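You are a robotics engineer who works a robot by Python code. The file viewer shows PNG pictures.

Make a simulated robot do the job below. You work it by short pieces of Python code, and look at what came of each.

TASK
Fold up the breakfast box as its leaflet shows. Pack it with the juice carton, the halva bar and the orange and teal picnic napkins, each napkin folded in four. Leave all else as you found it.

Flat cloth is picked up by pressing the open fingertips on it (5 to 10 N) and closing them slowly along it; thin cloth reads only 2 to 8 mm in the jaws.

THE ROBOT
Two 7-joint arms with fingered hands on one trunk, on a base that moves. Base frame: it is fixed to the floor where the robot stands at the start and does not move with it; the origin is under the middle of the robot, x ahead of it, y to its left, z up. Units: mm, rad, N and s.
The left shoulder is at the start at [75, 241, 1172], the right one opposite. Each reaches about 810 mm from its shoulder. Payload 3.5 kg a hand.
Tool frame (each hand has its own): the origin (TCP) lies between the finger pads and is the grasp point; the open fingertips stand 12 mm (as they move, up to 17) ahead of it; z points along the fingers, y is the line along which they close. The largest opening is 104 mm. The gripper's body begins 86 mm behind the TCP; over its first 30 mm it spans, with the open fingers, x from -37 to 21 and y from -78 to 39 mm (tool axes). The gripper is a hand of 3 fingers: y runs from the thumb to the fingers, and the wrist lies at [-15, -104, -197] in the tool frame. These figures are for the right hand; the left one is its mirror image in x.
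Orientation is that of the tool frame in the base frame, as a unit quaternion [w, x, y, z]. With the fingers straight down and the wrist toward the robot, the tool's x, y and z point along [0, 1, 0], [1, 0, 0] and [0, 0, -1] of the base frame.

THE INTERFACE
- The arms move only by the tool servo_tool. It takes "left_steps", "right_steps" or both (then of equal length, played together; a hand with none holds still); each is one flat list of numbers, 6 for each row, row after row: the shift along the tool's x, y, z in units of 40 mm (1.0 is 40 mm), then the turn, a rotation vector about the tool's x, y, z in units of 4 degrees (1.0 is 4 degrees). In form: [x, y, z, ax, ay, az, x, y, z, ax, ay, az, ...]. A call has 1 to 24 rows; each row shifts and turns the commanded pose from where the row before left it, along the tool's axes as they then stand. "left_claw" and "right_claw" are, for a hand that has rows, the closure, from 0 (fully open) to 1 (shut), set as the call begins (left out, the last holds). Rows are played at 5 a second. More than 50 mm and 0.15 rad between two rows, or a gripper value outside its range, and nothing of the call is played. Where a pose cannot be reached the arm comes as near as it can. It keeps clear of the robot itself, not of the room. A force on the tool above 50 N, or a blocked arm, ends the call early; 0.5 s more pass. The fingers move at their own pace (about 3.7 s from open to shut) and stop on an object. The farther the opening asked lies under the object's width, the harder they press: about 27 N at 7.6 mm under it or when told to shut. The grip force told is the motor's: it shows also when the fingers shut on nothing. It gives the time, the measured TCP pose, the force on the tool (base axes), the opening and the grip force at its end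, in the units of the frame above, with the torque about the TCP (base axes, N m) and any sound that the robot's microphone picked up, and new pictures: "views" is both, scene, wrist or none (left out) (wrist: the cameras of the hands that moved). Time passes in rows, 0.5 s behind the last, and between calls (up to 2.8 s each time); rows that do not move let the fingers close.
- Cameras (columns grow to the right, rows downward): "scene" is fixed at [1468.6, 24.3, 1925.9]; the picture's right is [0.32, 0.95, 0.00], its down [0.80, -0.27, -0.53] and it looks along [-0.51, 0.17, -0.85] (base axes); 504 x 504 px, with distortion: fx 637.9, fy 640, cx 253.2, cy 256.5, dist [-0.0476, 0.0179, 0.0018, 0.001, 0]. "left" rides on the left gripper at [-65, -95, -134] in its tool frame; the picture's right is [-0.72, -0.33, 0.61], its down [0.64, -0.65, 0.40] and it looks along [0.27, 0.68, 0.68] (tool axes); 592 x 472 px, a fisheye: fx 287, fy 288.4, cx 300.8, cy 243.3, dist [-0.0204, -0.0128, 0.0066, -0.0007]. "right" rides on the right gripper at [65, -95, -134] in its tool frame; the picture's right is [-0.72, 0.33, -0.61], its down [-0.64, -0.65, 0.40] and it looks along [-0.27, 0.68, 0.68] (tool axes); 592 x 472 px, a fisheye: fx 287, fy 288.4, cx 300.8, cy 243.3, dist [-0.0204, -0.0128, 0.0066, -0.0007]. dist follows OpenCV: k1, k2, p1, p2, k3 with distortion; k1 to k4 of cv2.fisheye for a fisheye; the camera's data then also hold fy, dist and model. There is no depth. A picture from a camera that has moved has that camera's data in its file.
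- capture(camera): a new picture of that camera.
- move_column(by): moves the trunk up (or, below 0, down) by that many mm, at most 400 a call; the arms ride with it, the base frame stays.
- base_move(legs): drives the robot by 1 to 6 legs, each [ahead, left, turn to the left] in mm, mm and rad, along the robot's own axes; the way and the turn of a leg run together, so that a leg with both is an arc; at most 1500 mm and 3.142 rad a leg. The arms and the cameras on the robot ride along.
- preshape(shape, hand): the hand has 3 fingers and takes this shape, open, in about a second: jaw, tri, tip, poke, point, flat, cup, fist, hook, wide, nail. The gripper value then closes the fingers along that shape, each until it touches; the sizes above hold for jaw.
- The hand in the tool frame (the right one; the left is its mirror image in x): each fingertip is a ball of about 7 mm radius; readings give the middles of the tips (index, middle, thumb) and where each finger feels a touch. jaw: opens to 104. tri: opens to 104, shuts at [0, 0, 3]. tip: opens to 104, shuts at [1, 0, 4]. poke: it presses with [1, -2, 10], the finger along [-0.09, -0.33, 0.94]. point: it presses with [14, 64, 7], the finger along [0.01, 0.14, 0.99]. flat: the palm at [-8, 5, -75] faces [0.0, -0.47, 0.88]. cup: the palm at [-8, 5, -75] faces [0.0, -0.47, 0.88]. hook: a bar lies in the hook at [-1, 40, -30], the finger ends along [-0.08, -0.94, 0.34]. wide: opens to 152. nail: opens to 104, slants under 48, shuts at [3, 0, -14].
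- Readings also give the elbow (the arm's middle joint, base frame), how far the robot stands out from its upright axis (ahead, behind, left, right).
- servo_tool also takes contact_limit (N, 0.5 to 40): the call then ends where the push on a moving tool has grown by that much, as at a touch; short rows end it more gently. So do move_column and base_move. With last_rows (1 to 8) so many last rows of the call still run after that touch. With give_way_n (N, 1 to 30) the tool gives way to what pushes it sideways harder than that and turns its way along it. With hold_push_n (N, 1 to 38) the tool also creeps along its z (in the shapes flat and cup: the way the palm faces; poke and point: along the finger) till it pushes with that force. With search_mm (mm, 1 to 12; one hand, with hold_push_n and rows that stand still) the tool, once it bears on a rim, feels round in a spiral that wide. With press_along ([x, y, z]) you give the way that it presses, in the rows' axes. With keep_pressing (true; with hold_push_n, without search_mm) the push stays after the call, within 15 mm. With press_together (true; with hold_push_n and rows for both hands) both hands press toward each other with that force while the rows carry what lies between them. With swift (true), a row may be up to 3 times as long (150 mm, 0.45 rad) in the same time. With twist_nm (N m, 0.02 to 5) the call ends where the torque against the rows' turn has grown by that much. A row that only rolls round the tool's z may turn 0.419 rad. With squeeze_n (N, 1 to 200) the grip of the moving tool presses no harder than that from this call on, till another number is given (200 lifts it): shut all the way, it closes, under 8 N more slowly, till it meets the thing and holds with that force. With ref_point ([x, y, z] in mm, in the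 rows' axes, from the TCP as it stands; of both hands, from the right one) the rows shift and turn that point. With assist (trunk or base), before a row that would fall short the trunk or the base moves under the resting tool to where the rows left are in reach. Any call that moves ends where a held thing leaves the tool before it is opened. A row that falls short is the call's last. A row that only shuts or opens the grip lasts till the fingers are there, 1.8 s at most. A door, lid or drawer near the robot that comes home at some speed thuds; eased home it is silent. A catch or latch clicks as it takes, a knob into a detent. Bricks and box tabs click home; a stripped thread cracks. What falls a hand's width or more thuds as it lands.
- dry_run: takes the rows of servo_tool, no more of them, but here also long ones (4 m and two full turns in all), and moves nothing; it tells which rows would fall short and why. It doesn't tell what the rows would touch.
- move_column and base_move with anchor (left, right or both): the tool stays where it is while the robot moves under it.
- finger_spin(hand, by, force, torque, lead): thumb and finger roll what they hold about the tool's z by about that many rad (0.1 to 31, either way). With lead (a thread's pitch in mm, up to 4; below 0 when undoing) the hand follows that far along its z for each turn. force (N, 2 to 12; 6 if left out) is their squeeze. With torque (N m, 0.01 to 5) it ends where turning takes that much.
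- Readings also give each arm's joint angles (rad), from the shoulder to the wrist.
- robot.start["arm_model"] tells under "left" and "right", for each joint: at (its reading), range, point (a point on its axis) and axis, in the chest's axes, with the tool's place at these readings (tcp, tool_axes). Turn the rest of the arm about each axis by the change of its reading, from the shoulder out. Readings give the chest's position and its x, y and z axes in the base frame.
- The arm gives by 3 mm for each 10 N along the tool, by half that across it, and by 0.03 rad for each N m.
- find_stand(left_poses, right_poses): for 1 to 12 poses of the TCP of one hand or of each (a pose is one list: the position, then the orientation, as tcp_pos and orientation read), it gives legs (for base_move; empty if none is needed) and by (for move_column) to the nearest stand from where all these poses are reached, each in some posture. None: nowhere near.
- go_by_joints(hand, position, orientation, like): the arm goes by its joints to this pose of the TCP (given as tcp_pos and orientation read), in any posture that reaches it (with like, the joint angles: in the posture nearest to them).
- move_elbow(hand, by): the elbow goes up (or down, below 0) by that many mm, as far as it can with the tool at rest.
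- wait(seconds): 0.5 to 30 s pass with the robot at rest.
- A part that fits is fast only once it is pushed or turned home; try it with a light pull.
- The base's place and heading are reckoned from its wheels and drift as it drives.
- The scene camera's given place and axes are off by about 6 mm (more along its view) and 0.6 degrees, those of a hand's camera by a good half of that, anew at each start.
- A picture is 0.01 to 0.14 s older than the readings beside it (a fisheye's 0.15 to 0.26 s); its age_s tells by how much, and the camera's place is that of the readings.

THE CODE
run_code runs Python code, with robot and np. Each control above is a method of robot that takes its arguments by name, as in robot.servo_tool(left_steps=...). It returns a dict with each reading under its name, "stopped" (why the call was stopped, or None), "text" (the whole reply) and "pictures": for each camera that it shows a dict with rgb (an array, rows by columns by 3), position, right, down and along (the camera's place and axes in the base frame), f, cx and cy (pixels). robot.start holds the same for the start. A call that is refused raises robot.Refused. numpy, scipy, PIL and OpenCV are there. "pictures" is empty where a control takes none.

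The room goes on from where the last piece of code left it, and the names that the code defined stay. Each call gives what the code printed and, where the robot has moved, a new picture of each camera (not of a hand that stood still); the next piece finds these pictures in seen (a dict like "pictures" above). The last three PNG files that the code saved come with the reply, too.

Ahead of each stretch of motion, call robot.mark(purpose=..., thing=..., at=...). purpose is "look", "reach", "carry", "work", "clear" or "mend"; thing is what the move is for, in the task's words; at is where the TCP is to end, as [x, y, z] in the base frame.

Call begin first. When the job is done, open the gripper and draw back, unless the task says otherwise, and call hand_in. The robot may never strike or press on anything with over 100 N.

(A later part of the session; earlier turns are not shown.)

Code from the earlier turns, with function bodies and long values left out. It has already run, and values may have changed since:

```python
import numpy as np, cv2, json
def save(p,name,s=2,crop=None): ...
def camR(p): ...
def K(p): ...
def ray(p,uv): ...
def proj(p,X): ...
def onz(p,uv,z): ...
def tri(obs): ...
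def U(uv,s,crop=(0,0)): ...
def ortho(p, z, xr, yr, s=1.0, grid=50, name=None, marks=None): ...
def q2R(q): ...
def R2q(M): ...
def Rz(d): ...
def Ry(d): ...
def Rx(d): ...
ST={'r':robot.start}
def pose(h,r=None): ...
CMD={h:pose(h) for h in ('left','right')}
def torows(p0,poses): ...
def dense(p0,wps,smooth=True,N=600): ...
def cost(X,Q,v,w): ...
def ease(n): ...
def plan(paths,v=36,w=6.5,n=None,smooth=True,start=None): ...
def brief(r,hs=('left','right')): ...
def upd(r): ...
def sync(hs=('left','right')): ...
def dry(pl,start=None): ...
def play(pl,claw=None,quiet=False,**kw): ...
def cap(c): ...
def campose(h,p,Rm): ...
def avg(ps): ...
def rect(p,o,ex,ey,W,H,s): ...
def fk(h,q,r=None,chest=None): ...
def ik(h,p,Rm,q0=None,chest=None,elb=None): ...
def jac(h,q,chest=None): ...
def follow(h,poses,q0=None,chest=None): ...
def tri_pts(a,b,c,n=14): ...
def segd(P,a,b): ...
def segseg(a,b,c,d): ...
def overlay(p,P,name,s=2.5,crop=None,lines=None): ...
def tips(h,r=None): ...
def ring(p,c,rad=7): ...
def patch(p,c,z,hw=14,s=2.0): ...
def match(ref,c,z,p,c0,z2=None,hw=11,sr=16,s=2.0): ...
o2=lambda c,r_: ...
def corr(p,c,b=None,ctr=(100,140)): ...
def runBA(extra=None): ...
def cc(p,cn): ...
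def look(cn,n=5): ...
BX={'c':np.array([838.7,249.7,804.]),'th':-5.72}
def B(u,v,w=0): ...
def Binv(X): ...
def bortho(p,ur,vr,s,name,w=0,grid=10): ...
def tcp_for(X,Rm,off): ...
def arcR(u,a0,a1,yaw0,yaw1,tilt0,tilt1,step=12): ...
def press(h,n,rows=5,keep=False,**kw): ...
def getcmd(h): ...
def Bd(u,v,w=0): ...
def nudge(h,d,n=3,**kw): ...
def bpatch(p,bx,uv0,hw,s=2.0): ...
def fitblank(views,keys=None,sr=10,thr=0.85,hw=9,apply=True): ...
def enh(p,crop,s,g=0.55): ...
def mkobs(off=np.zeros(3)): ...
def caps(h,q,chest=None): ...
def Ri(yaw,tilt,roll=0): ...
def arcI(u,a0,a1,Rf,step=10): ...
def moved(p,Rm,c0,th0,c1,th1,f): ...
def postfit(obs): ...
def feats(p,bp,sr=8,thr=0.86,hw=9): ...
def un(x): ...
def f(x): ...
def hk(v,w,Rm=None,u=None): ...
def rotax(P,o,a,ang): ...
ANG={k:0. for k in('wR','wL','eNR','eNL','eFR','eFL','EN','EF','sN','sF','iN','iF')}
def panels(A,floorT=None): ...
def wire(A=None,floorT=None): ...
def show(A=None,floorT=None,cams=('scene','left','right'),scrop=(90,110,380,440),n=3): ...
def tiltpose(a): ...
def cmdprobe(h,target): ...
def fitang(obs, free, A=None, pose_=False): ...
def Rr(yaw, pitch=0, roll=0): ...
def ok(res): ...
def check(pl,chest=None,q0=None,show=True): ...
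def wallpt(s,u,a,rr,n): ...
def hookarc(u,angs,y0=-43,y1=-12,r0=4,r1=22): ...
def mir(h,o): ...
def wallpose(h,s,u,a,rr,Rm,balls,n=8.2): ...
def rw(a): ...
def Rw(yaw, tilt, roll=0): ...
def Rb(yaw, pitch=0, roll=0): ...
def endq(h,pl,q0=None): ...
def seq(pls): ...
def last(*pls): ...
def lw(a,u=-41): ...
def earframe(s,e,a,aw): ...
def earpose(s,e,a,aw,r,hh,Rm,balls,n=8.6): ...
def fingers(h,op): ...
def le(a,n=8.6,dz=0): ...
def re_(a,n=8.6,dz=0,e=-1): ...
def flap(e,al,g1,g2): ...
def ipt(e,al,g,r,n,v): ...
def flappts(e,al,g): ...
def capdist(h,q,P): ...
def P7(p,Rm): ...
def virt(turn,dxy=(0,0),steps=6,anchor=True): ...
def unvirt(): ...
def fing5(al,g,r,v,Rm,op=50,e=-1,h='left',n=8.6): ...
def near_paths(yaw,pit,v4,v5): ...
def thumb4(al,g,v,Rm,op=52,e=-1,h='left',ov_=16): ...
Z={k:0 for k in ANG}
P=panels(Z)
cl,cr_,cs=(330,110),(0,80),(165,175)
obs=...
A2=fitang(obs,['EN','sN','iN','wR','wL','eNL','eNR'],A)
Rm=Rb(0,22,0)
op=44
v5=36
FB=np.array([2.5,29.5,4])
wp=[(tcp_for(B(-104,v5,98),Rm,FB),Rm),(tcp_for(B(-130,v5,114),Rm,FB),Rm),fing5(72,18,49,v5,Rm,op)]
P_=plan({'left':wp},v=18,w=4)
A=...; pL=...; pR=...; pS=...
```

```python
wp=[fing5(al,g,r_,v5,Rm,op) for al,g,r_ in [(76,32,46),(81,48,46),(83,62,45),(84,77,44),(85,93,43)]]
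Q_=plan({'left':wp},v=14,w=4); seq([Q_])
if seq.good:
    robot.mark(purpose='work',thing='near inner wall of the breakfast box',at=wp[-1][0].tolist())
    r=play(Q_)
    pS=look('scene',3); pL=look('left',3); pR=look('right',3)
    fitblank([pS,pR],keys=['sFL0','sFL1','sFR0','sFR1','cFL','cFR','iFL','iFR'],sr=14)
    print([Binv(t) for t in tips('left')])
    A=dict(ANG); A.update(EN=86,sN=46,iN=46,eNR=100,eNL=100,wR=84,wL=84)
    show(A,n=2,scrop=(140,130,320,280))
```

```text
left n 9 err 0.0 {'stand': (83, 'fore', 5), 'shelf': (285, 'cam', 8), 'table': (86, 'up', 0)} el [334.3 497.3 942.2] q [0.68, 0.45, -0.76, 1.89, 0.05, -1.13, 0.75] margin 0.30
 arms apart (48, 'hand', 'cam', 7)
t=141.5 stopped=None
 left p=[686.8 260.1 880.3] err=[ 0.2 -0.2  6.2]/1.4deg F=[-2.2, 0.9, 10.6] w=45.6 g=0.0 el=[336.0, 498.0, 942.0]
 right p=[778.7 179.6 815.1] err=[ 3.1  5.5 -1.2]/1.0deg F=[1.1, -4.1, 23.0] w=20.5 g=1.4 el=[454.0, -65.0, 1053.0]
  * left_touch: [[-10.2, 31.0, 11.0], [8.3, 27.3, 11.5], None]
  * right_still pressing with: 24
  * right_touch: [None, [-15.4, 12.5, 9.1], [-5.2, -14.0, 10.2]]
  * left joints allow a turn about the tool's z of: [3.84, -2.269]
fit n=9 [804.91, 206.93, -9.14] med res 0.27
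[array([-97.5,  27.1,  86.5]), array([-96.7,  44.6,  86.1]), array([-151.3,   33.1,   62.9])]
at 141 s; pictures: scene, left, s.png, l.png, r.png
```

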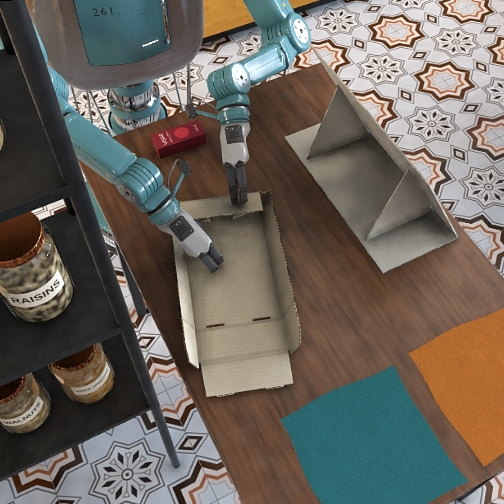

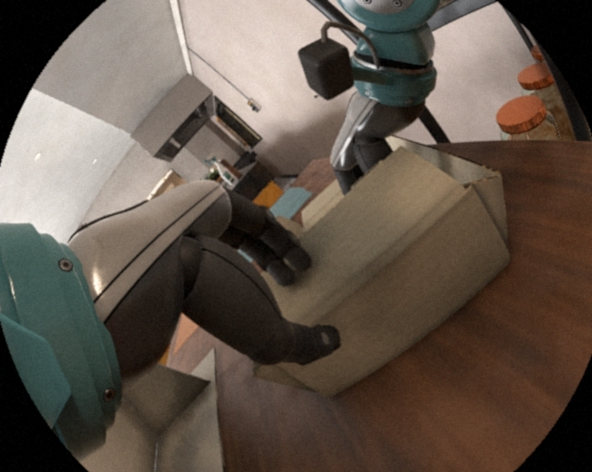

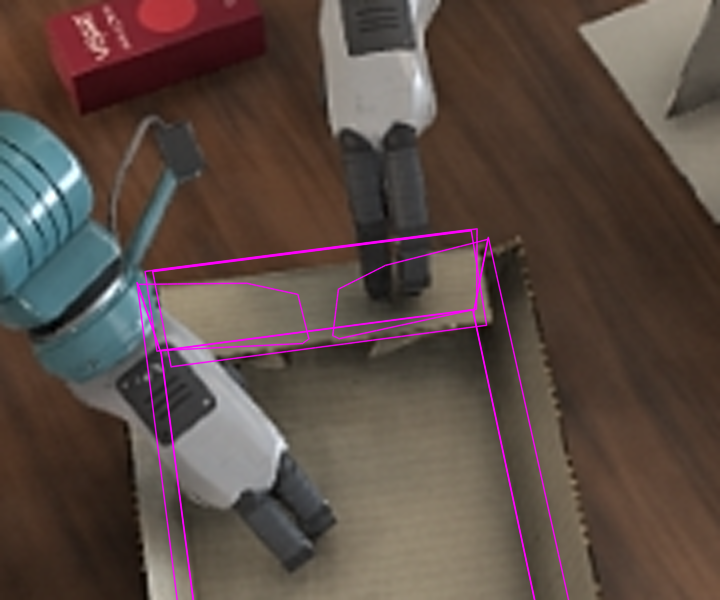

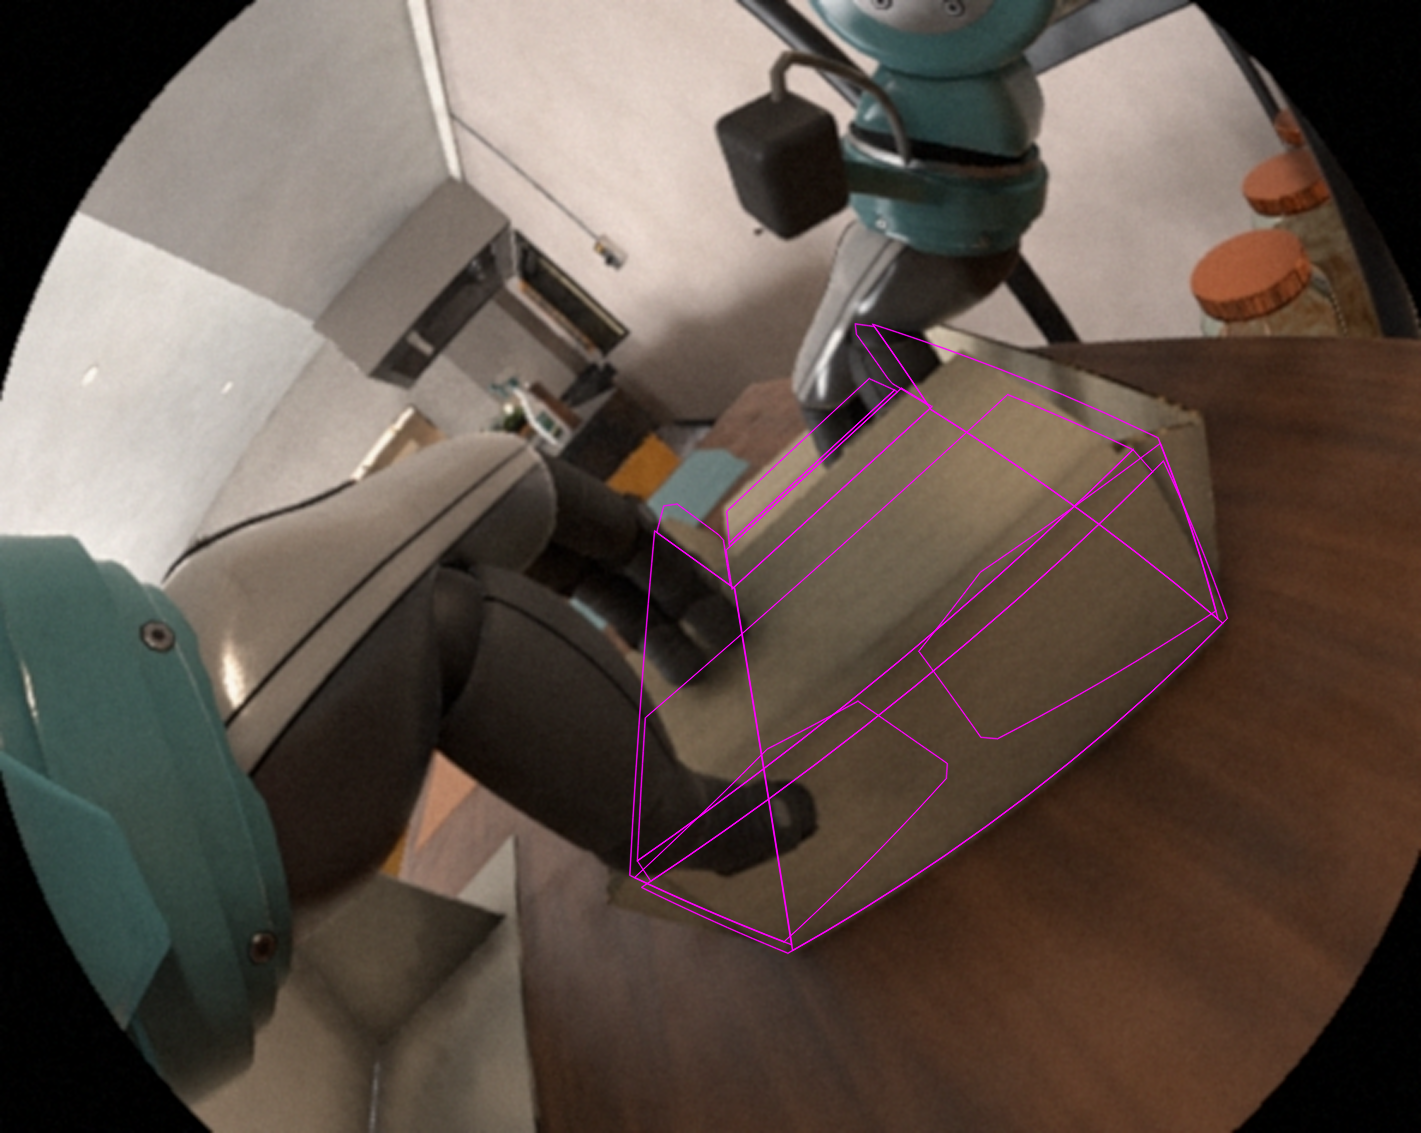

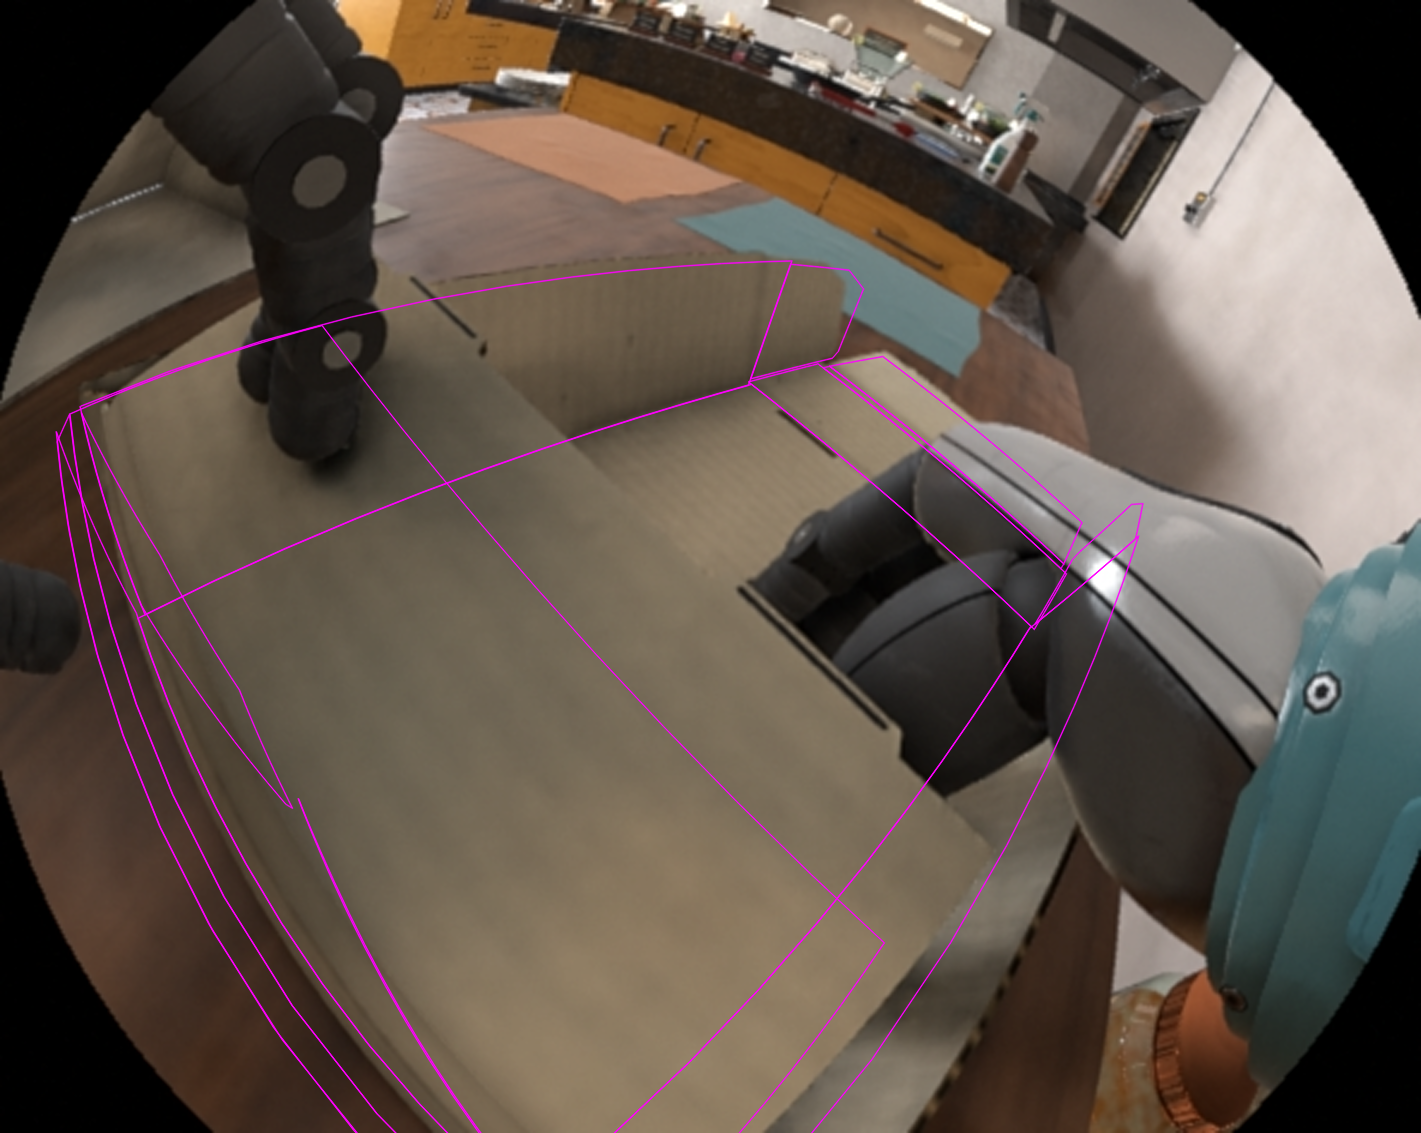

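```python
op=32
wp=[fing5(al,g,r_,v5,Rm,op) for al,g,r_ in [(92,52,31),(87,36,31)]]
wp2=[fing5(al,g,r_,v5,Rm,op) for al,g,r_ in [(87,50,30),(87,63,29),(86,78,29),(86,96,29)]]
Q1=plan({'left':wp},n=4); Q2=plan({'left':wp2},start=last(Q1),n=7)
Q_={'left':Q1['left']+Q2['left']}; seq([Q_])
for p,R_ in Q_['left']: print(Binv(p+R_@np.array([2.5,23.5,4])).round(0),end=' ')
if seq.good:
    robot.mark(purpose='mend',thing='near inner wall of the breakfast box',at=wp2[-1][0].tolist())
    r=play(Q_,claw={'left':1-op/104})
    pS=look('scene',3); pL=look('left',3); pR=look('right',3)
    fitblank([pS,pR],keys=['sFL0','sFL1','sFR0','sFR1','cFL','cFR','iFL','iFR'],sr=14)
    print([Binv(t) for t in tips('left')])
    A=dict(ANG); A.update(EN=87,sN=46,iN=46,eNR=100,eNL=100,wR=84,wL=84)
    show(A,n=2,scrop=(140,130,320,280))
```

```text
left n 11 err 0.0 {'stand': (83, 'fore', 1), 'shelf': (286, 'cam', 0), 'table': (86, 'up', 10)} el [330.2 500.3 942.1] q [0.67, 0.46, -0.76, 1.91, 0.04, -1.13, 0.76] margin 0.47
 arms apart (49, 'hand', 'cam', 10)
[-104.   36.   84.] [-111.   36.   94.] [-123.   36.  100.] [-130.   36.  101.] [-128.   36.  100.] [-123.   36.   97.] [-119.   36.   93.] [-115.   36.   88.] [-111.   36.   82.] [-109.   36.   78.] [-108.   36.   76.] t=144.2 stopped=None
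 left p=[680.4 261.1 881.3] err=[0.3 0.1 7.5]/1.4deg F=[-2.6, 1.7, 12.1] w=33.5 g=0.0 el=[333.0, 503.0, 942.0]
 right p=[778.8 179.7 815.1] err=[ 3.2  5.6 -1.2]/1.0deg F=[1.1, -3.9, 23.1] w=21.4 g=2.0 el=[454.0, -65.0, 1053.0]
  * left_touch: [[-9.2, 23.2, 11.0], [8.1, 21.7, 10.5], None]
  * right_still pressing with: 24
  * right_touch: [None, [-14.6, 11.1, 8.2], [-5.2, -14.8, 9.1]]
  * left joints allow a turn about the tool's z of: [3.84, -2.094]
fit n=9 [805.05, 207.03, -9.15] med res 0.25
[array([-110.5,   27.1,   85.1]), array([-107.9,   44.8,   84.1]), array([-152. ,   33.6,   66.2])]
at 144 s; pictures: scene, left, s.png, l.png, r.png
```

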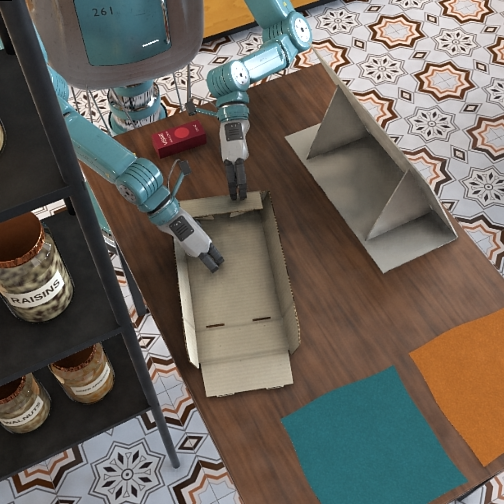

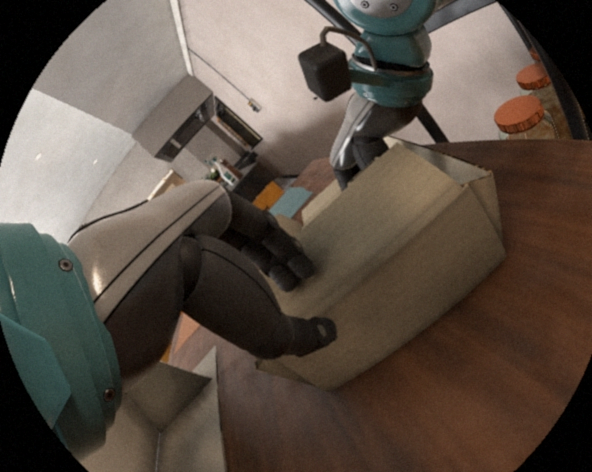

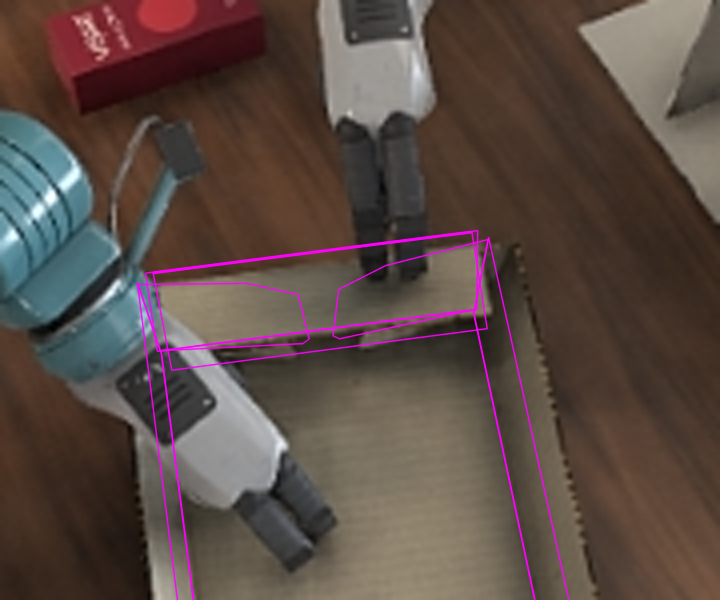

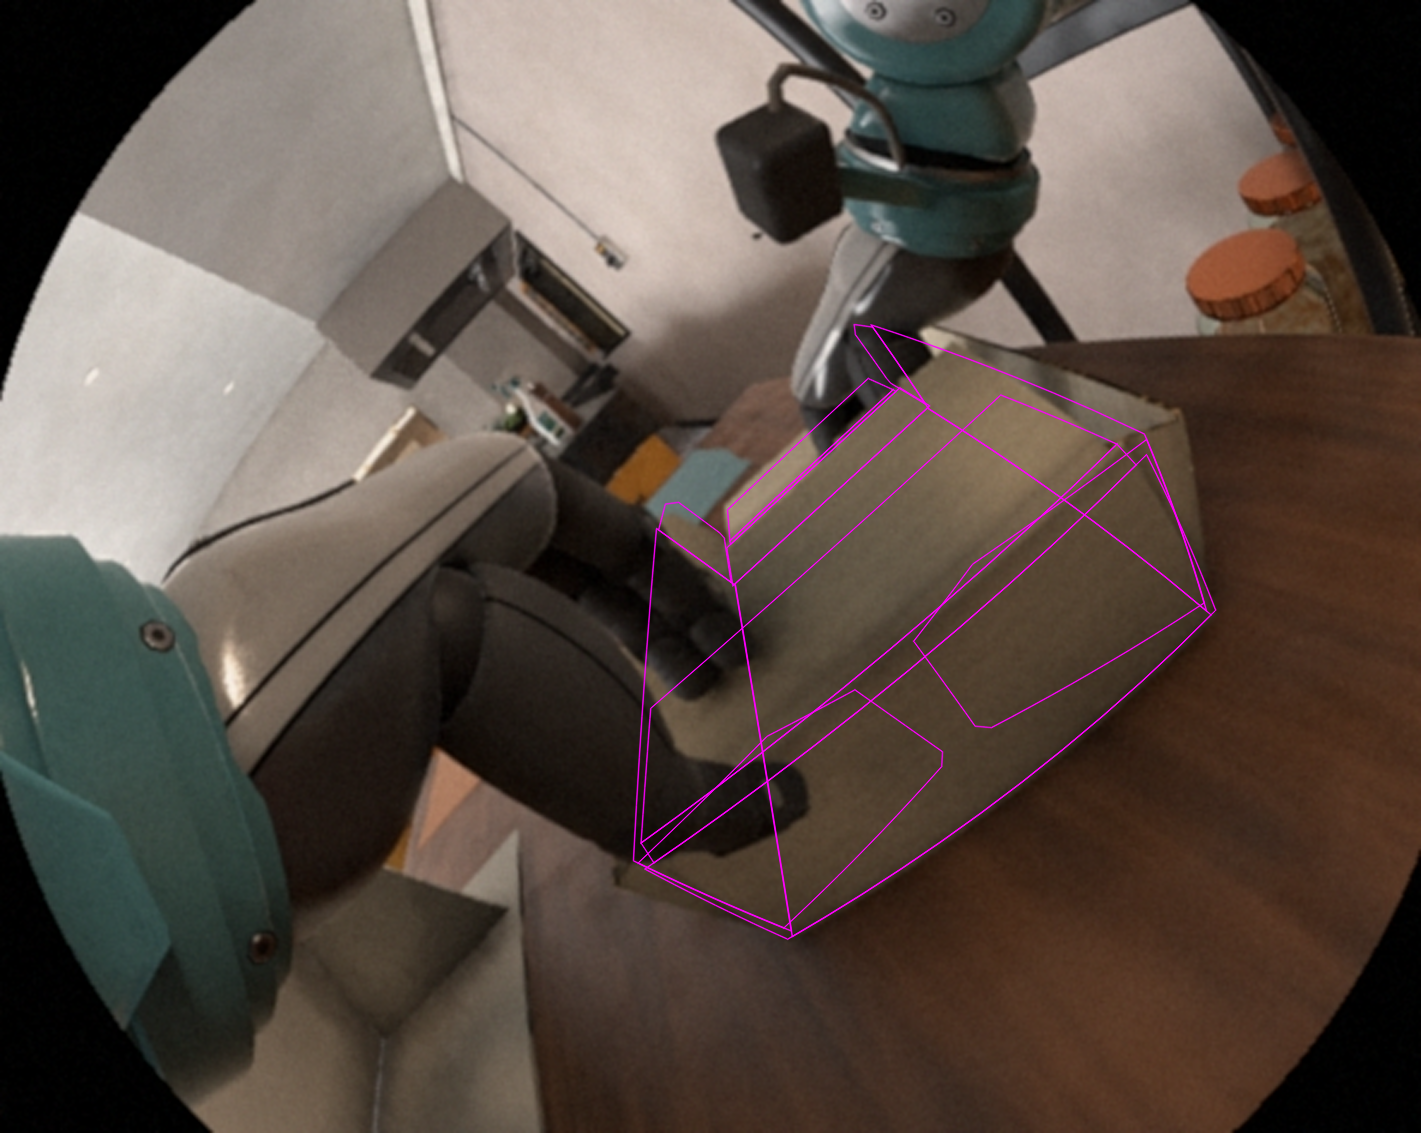

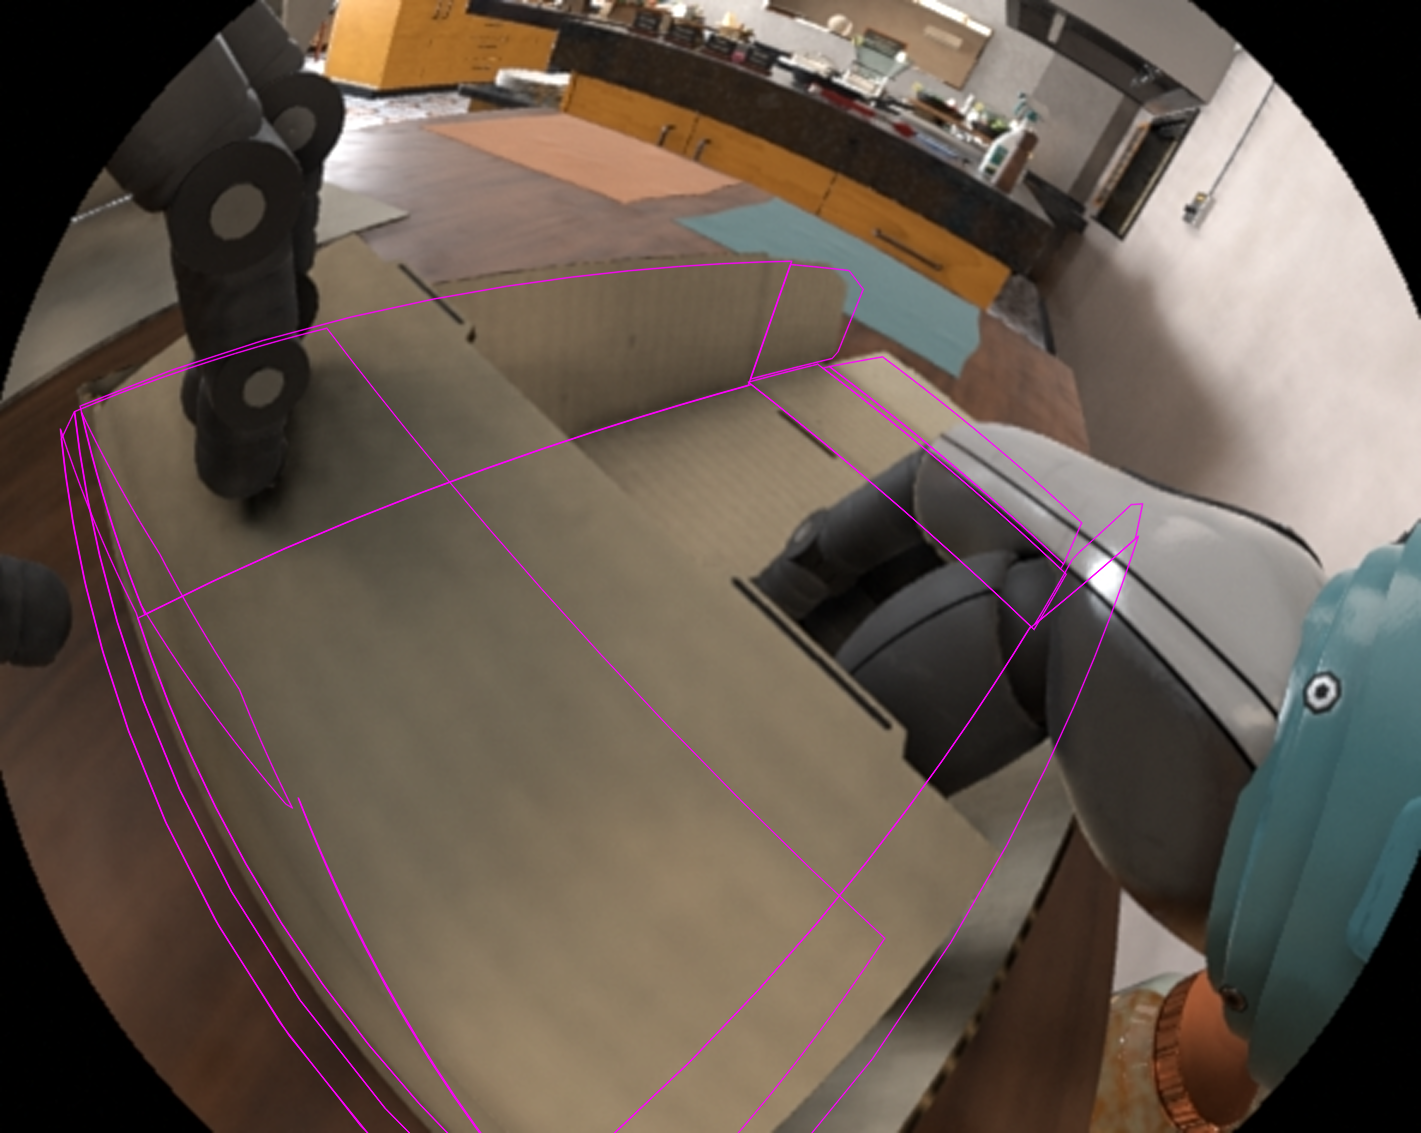

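```python
pS=look('scene',4); pL=look('left',3); pR=look('right',3)
save(pS,'s.png',10,crop=(165,175,285,255))
save(pL,'l.png',5,crop=(330,110,540,290))
save(pR,'r.png',3,crop=(0,80,440,472))
```

```text
at 144 s; pictures: s.png, l.png, r.png
```

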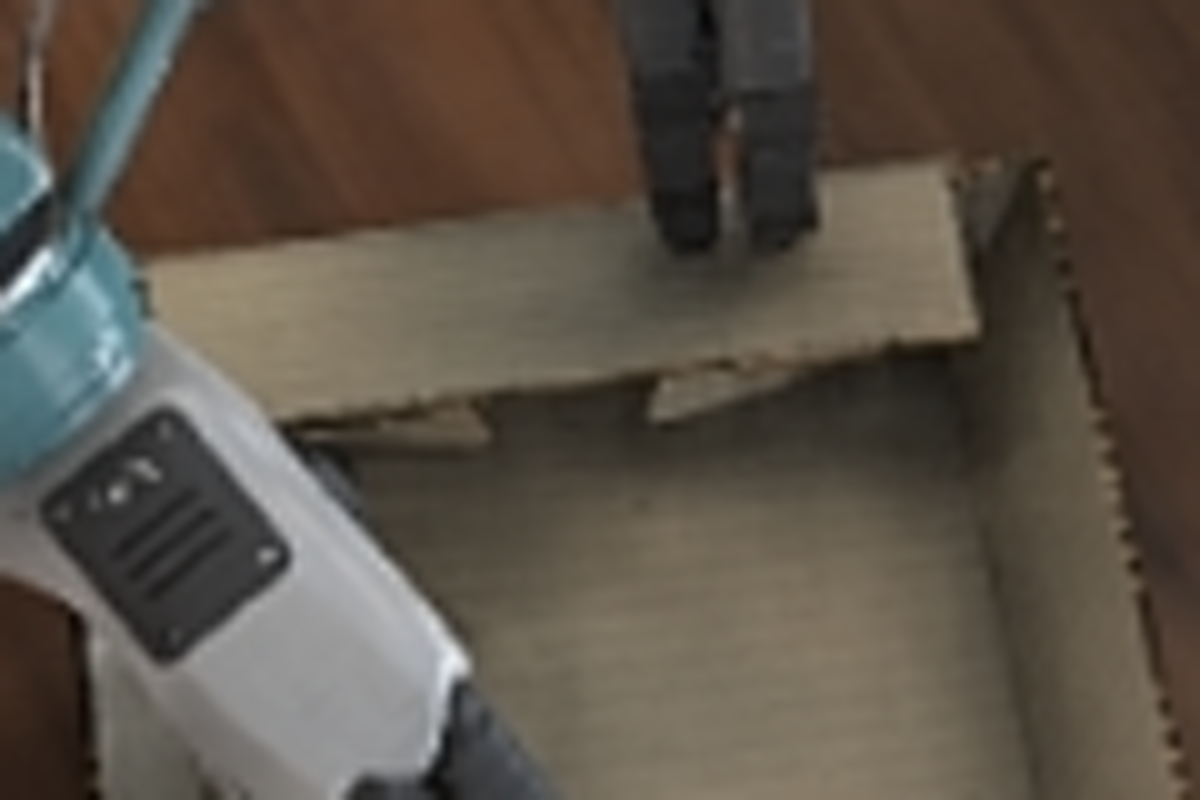

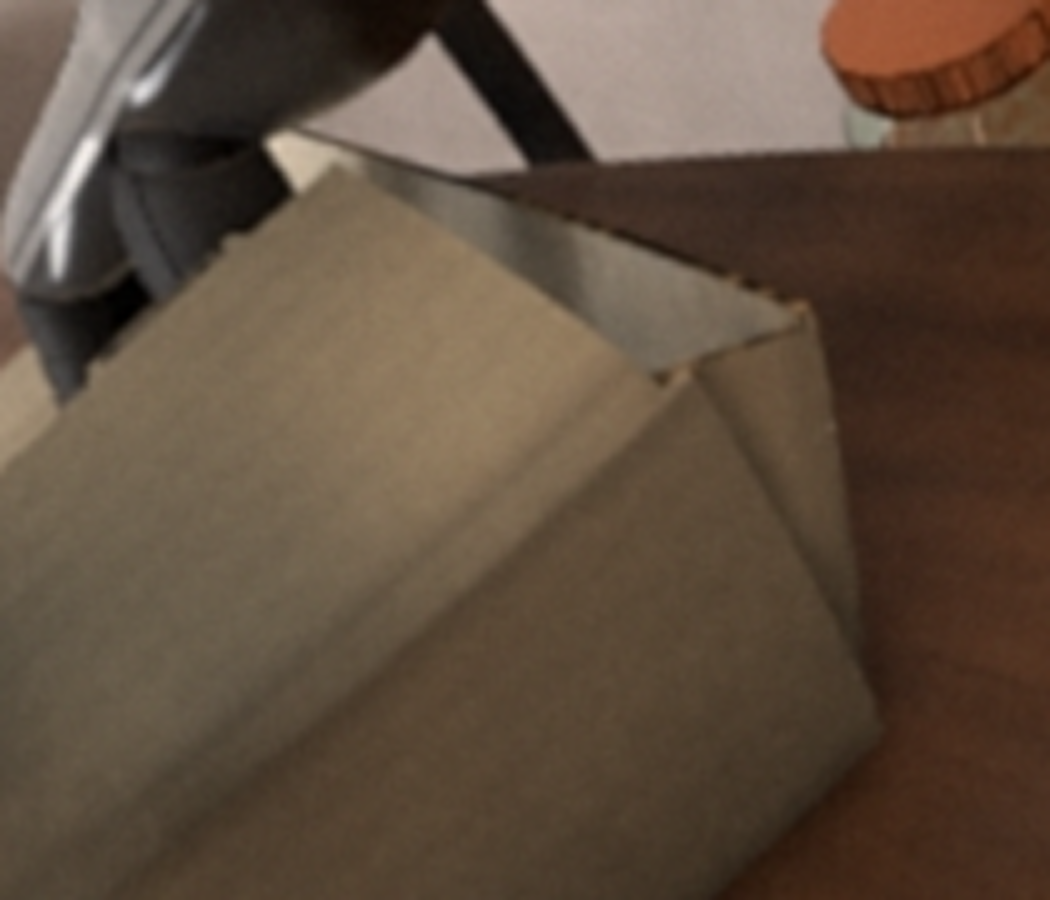

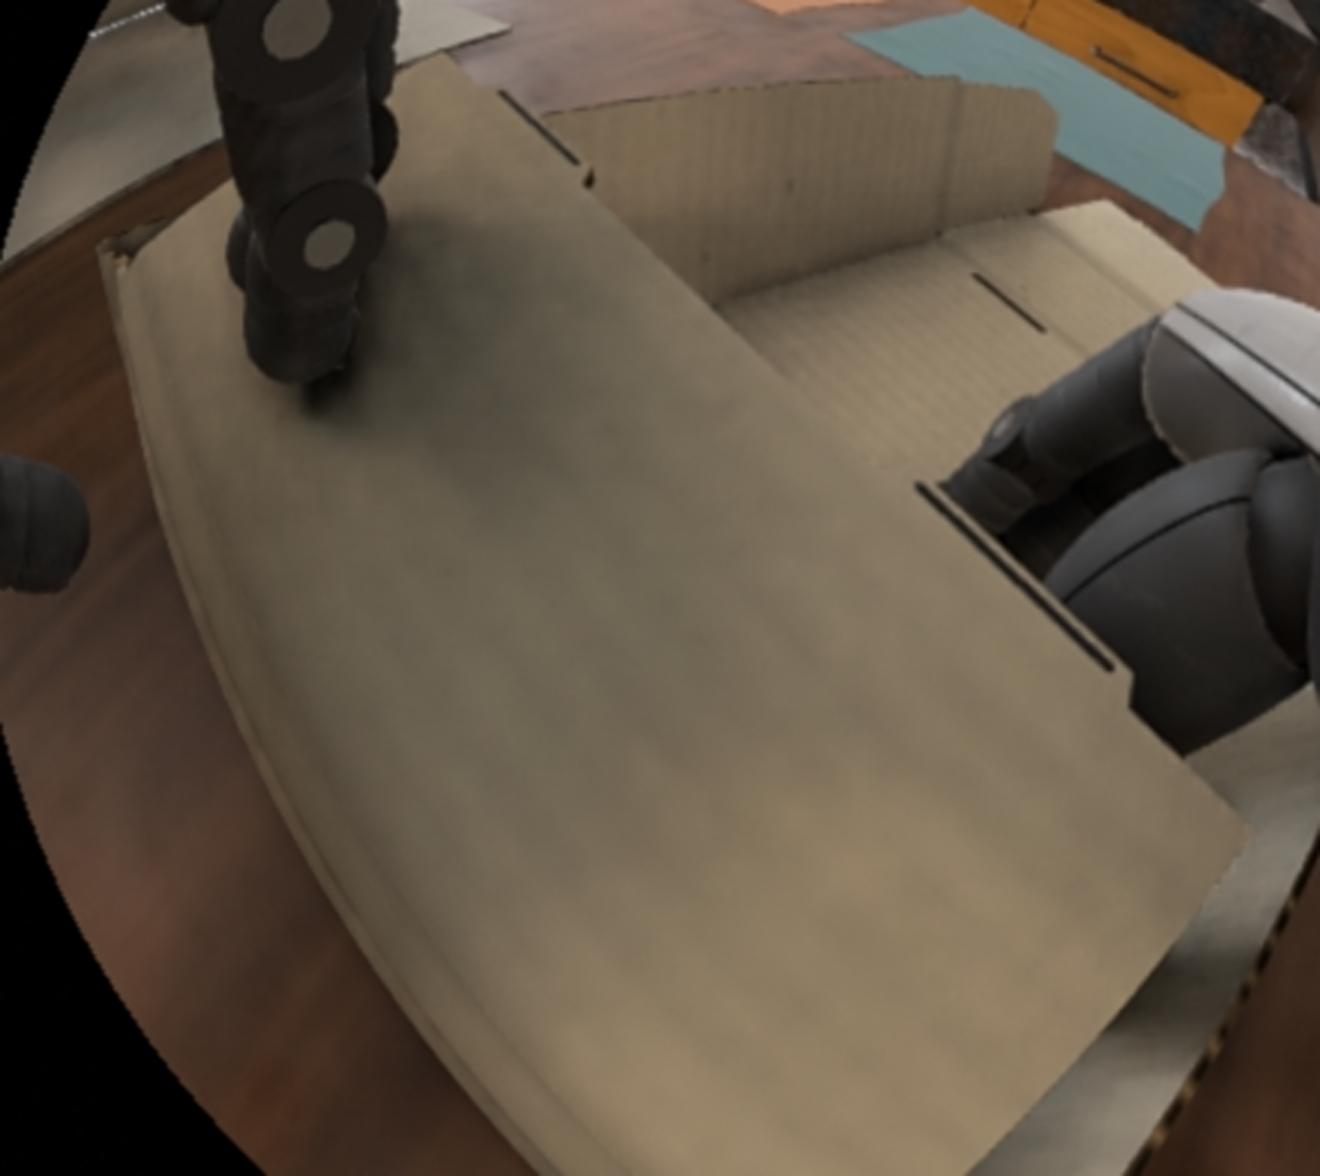

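```python
obs=[(pL,'iN',1,U((335,165),5,cl)),(pL,'EN',1,U((692,370),5,cl)),(pL,'wR',3,U((806,303),5,cl)),
     (pR,'iN',2,U((443,52),3,cr_)),(pR,'iN',1,U((1252,830),3,cr_)),(pR,'EN',2,U((120,257),3,cr_)),(pR,'wL',3,U((100,243),3,cr_)),
     (pS,'iN',2,U((978,340),10,cs)),(pS,'EN',2,U((950,158),10,cs)),(pS,'wL',3,U((1043,160),10,cs)),
     (pS,'eNL',2,U((650,420),10,cs)),(pS,'eNR',2,U((492,443),10,cs))]
A2=fitang(obs,['EN','sN','iN','wR','wL','eNL','eNR'],dict(ANG))
P=panels(A2)
for k in ('EN','iN','eNL','eNR'): print(k,[Binv(x).round(0).tolist() for x in P[k]])
r=ST['r']; p,R_=pose('left')
print([Binv(p+R_@np.array(t)).round(1) for t in r['left_touch'][:2]], Rz(-BX['th'])@np.array(r['left_wrist_force']), r['left_wrist_torque'])
```

```text
{'EN': np.float64(95.9), 'sN': np.float64(38.8), 'iN': np.float64(23.2), 'wR': np.float64(72.6), 'wL': np.float64(70.6), 'eNL': np.float64(115.7), 'eNR': np.float64(114.5)} res [0.4, -1.3, 0.2, 0.9, -0.0, 0.4, 0.5, 0.7, 0.1, 0.1, 0.6, 6.6, -0.6, -0.3, -0.3, -1.3, 0.2, 0.6, -0.3, -1.6, 0.2, -0.1, -0.9, -0.2] [805.1 207.  802.8] -9.15
EN [[-138.0, -88.0, -1.0], [-131.0, -88.0, 63.0], [-131.0, 88.0, 63.0], [-138.0, 88.0, -1.0]]
iN [[-126.0, -84.0, 68.0], [-68.0, -81.0, 92.0], [-68.0, 81.0, 92.0], [-126.0, 84.0, 68.0]]
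eNL [[-136.0, 87.0, 2.0], [-102.0, 21.0, 25.0], [-100.0, 19.0, 30.0], [-100.0, 32.0, 68.0], [-111.0, 57.0, 72.0], [-136.0, 107.0, 59.0]]
eNR [[-136.0, -87.0, 2.0], [-103.0, -19.0, 23.0], [-102.0, -17.0, 28.0], [-102.0, -29.0, 67.0], [-112.0, -54.0, 71.0], [-136.0, -105.0, 60.0]]
[array([-106. ,   24.4,   77.6]), array([-107.6,   41.7,   77.5])] [-2.8  1.3 12.1] [-0.08, -0.24, 0.03]
at 144 s; pictures: none, as the robot has not moved
```

```python
ANG.update(A2)
tgt=CMD['left'][0]+Bd(-15,0,-7)
robot.mark(purpose='work',thing='near inner wall of the breakfast box',at=tgt.tolist())
Q_=plan({'left':[(tgt,None)]},n=5)
r=play(Q_)
def state(A=None,big=True):
    global pS,pL,pR
    pS=look('scene',3); pL=look('left',3); pR=look('right',3)
    fitblank([pS,pR],keys=['sFL0','sFL1','sFR0','sFR1','cFL','cFR','iFL','iFR'],sr=14)
    print([Binv(t).round(1) for t in tips('left')])
    save(pS,'s.png',10,crop=(165,175,285,255)); save(pL,'l.png',4,crop=(260,110,540,410)); save(pR,'r.png',3,crop=(0,80,440,472))
state()
```

```text
t=145.7 stopped=None
 left p=[666.7 261.8 875.3] err=[ 1.4 -1.6  8.5]/1.8deg F=[1.4, -0.2, 13.0] w=32.5 g=0.1 el=[321.0, 508.0, 937.0]
 right p=[778.8 179.7 815.1] err=[ 3.2  5.6 -1.2]/1.0deg F=[0.6, -3.9, 23.4] w=21.1 g=0.7 el=[454.0, -65.0, 1053.0]
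  * left_touch: [[-10.0, 31.7, 13.0], [6.8, 16.3, 11.3], None]
  * right_still pressing with: 24
  * right_touch: [None, [-15.1, 10.6, 7.8], [-4.6, -15.3, 10.5]]
  * left joints allow a turn about the tool's z of: [4.014, -1.92]
fit n=9 [805.02, 207.31, -9.23] med res 0.31
[array([-115.5,   25.1,   79.8]), array([-126.5,   42.5,   77.2]), array([-165.5,   31.6,   60.1])]
at 146 s; pictures: scene, left, s.png, l.png, r.png
```

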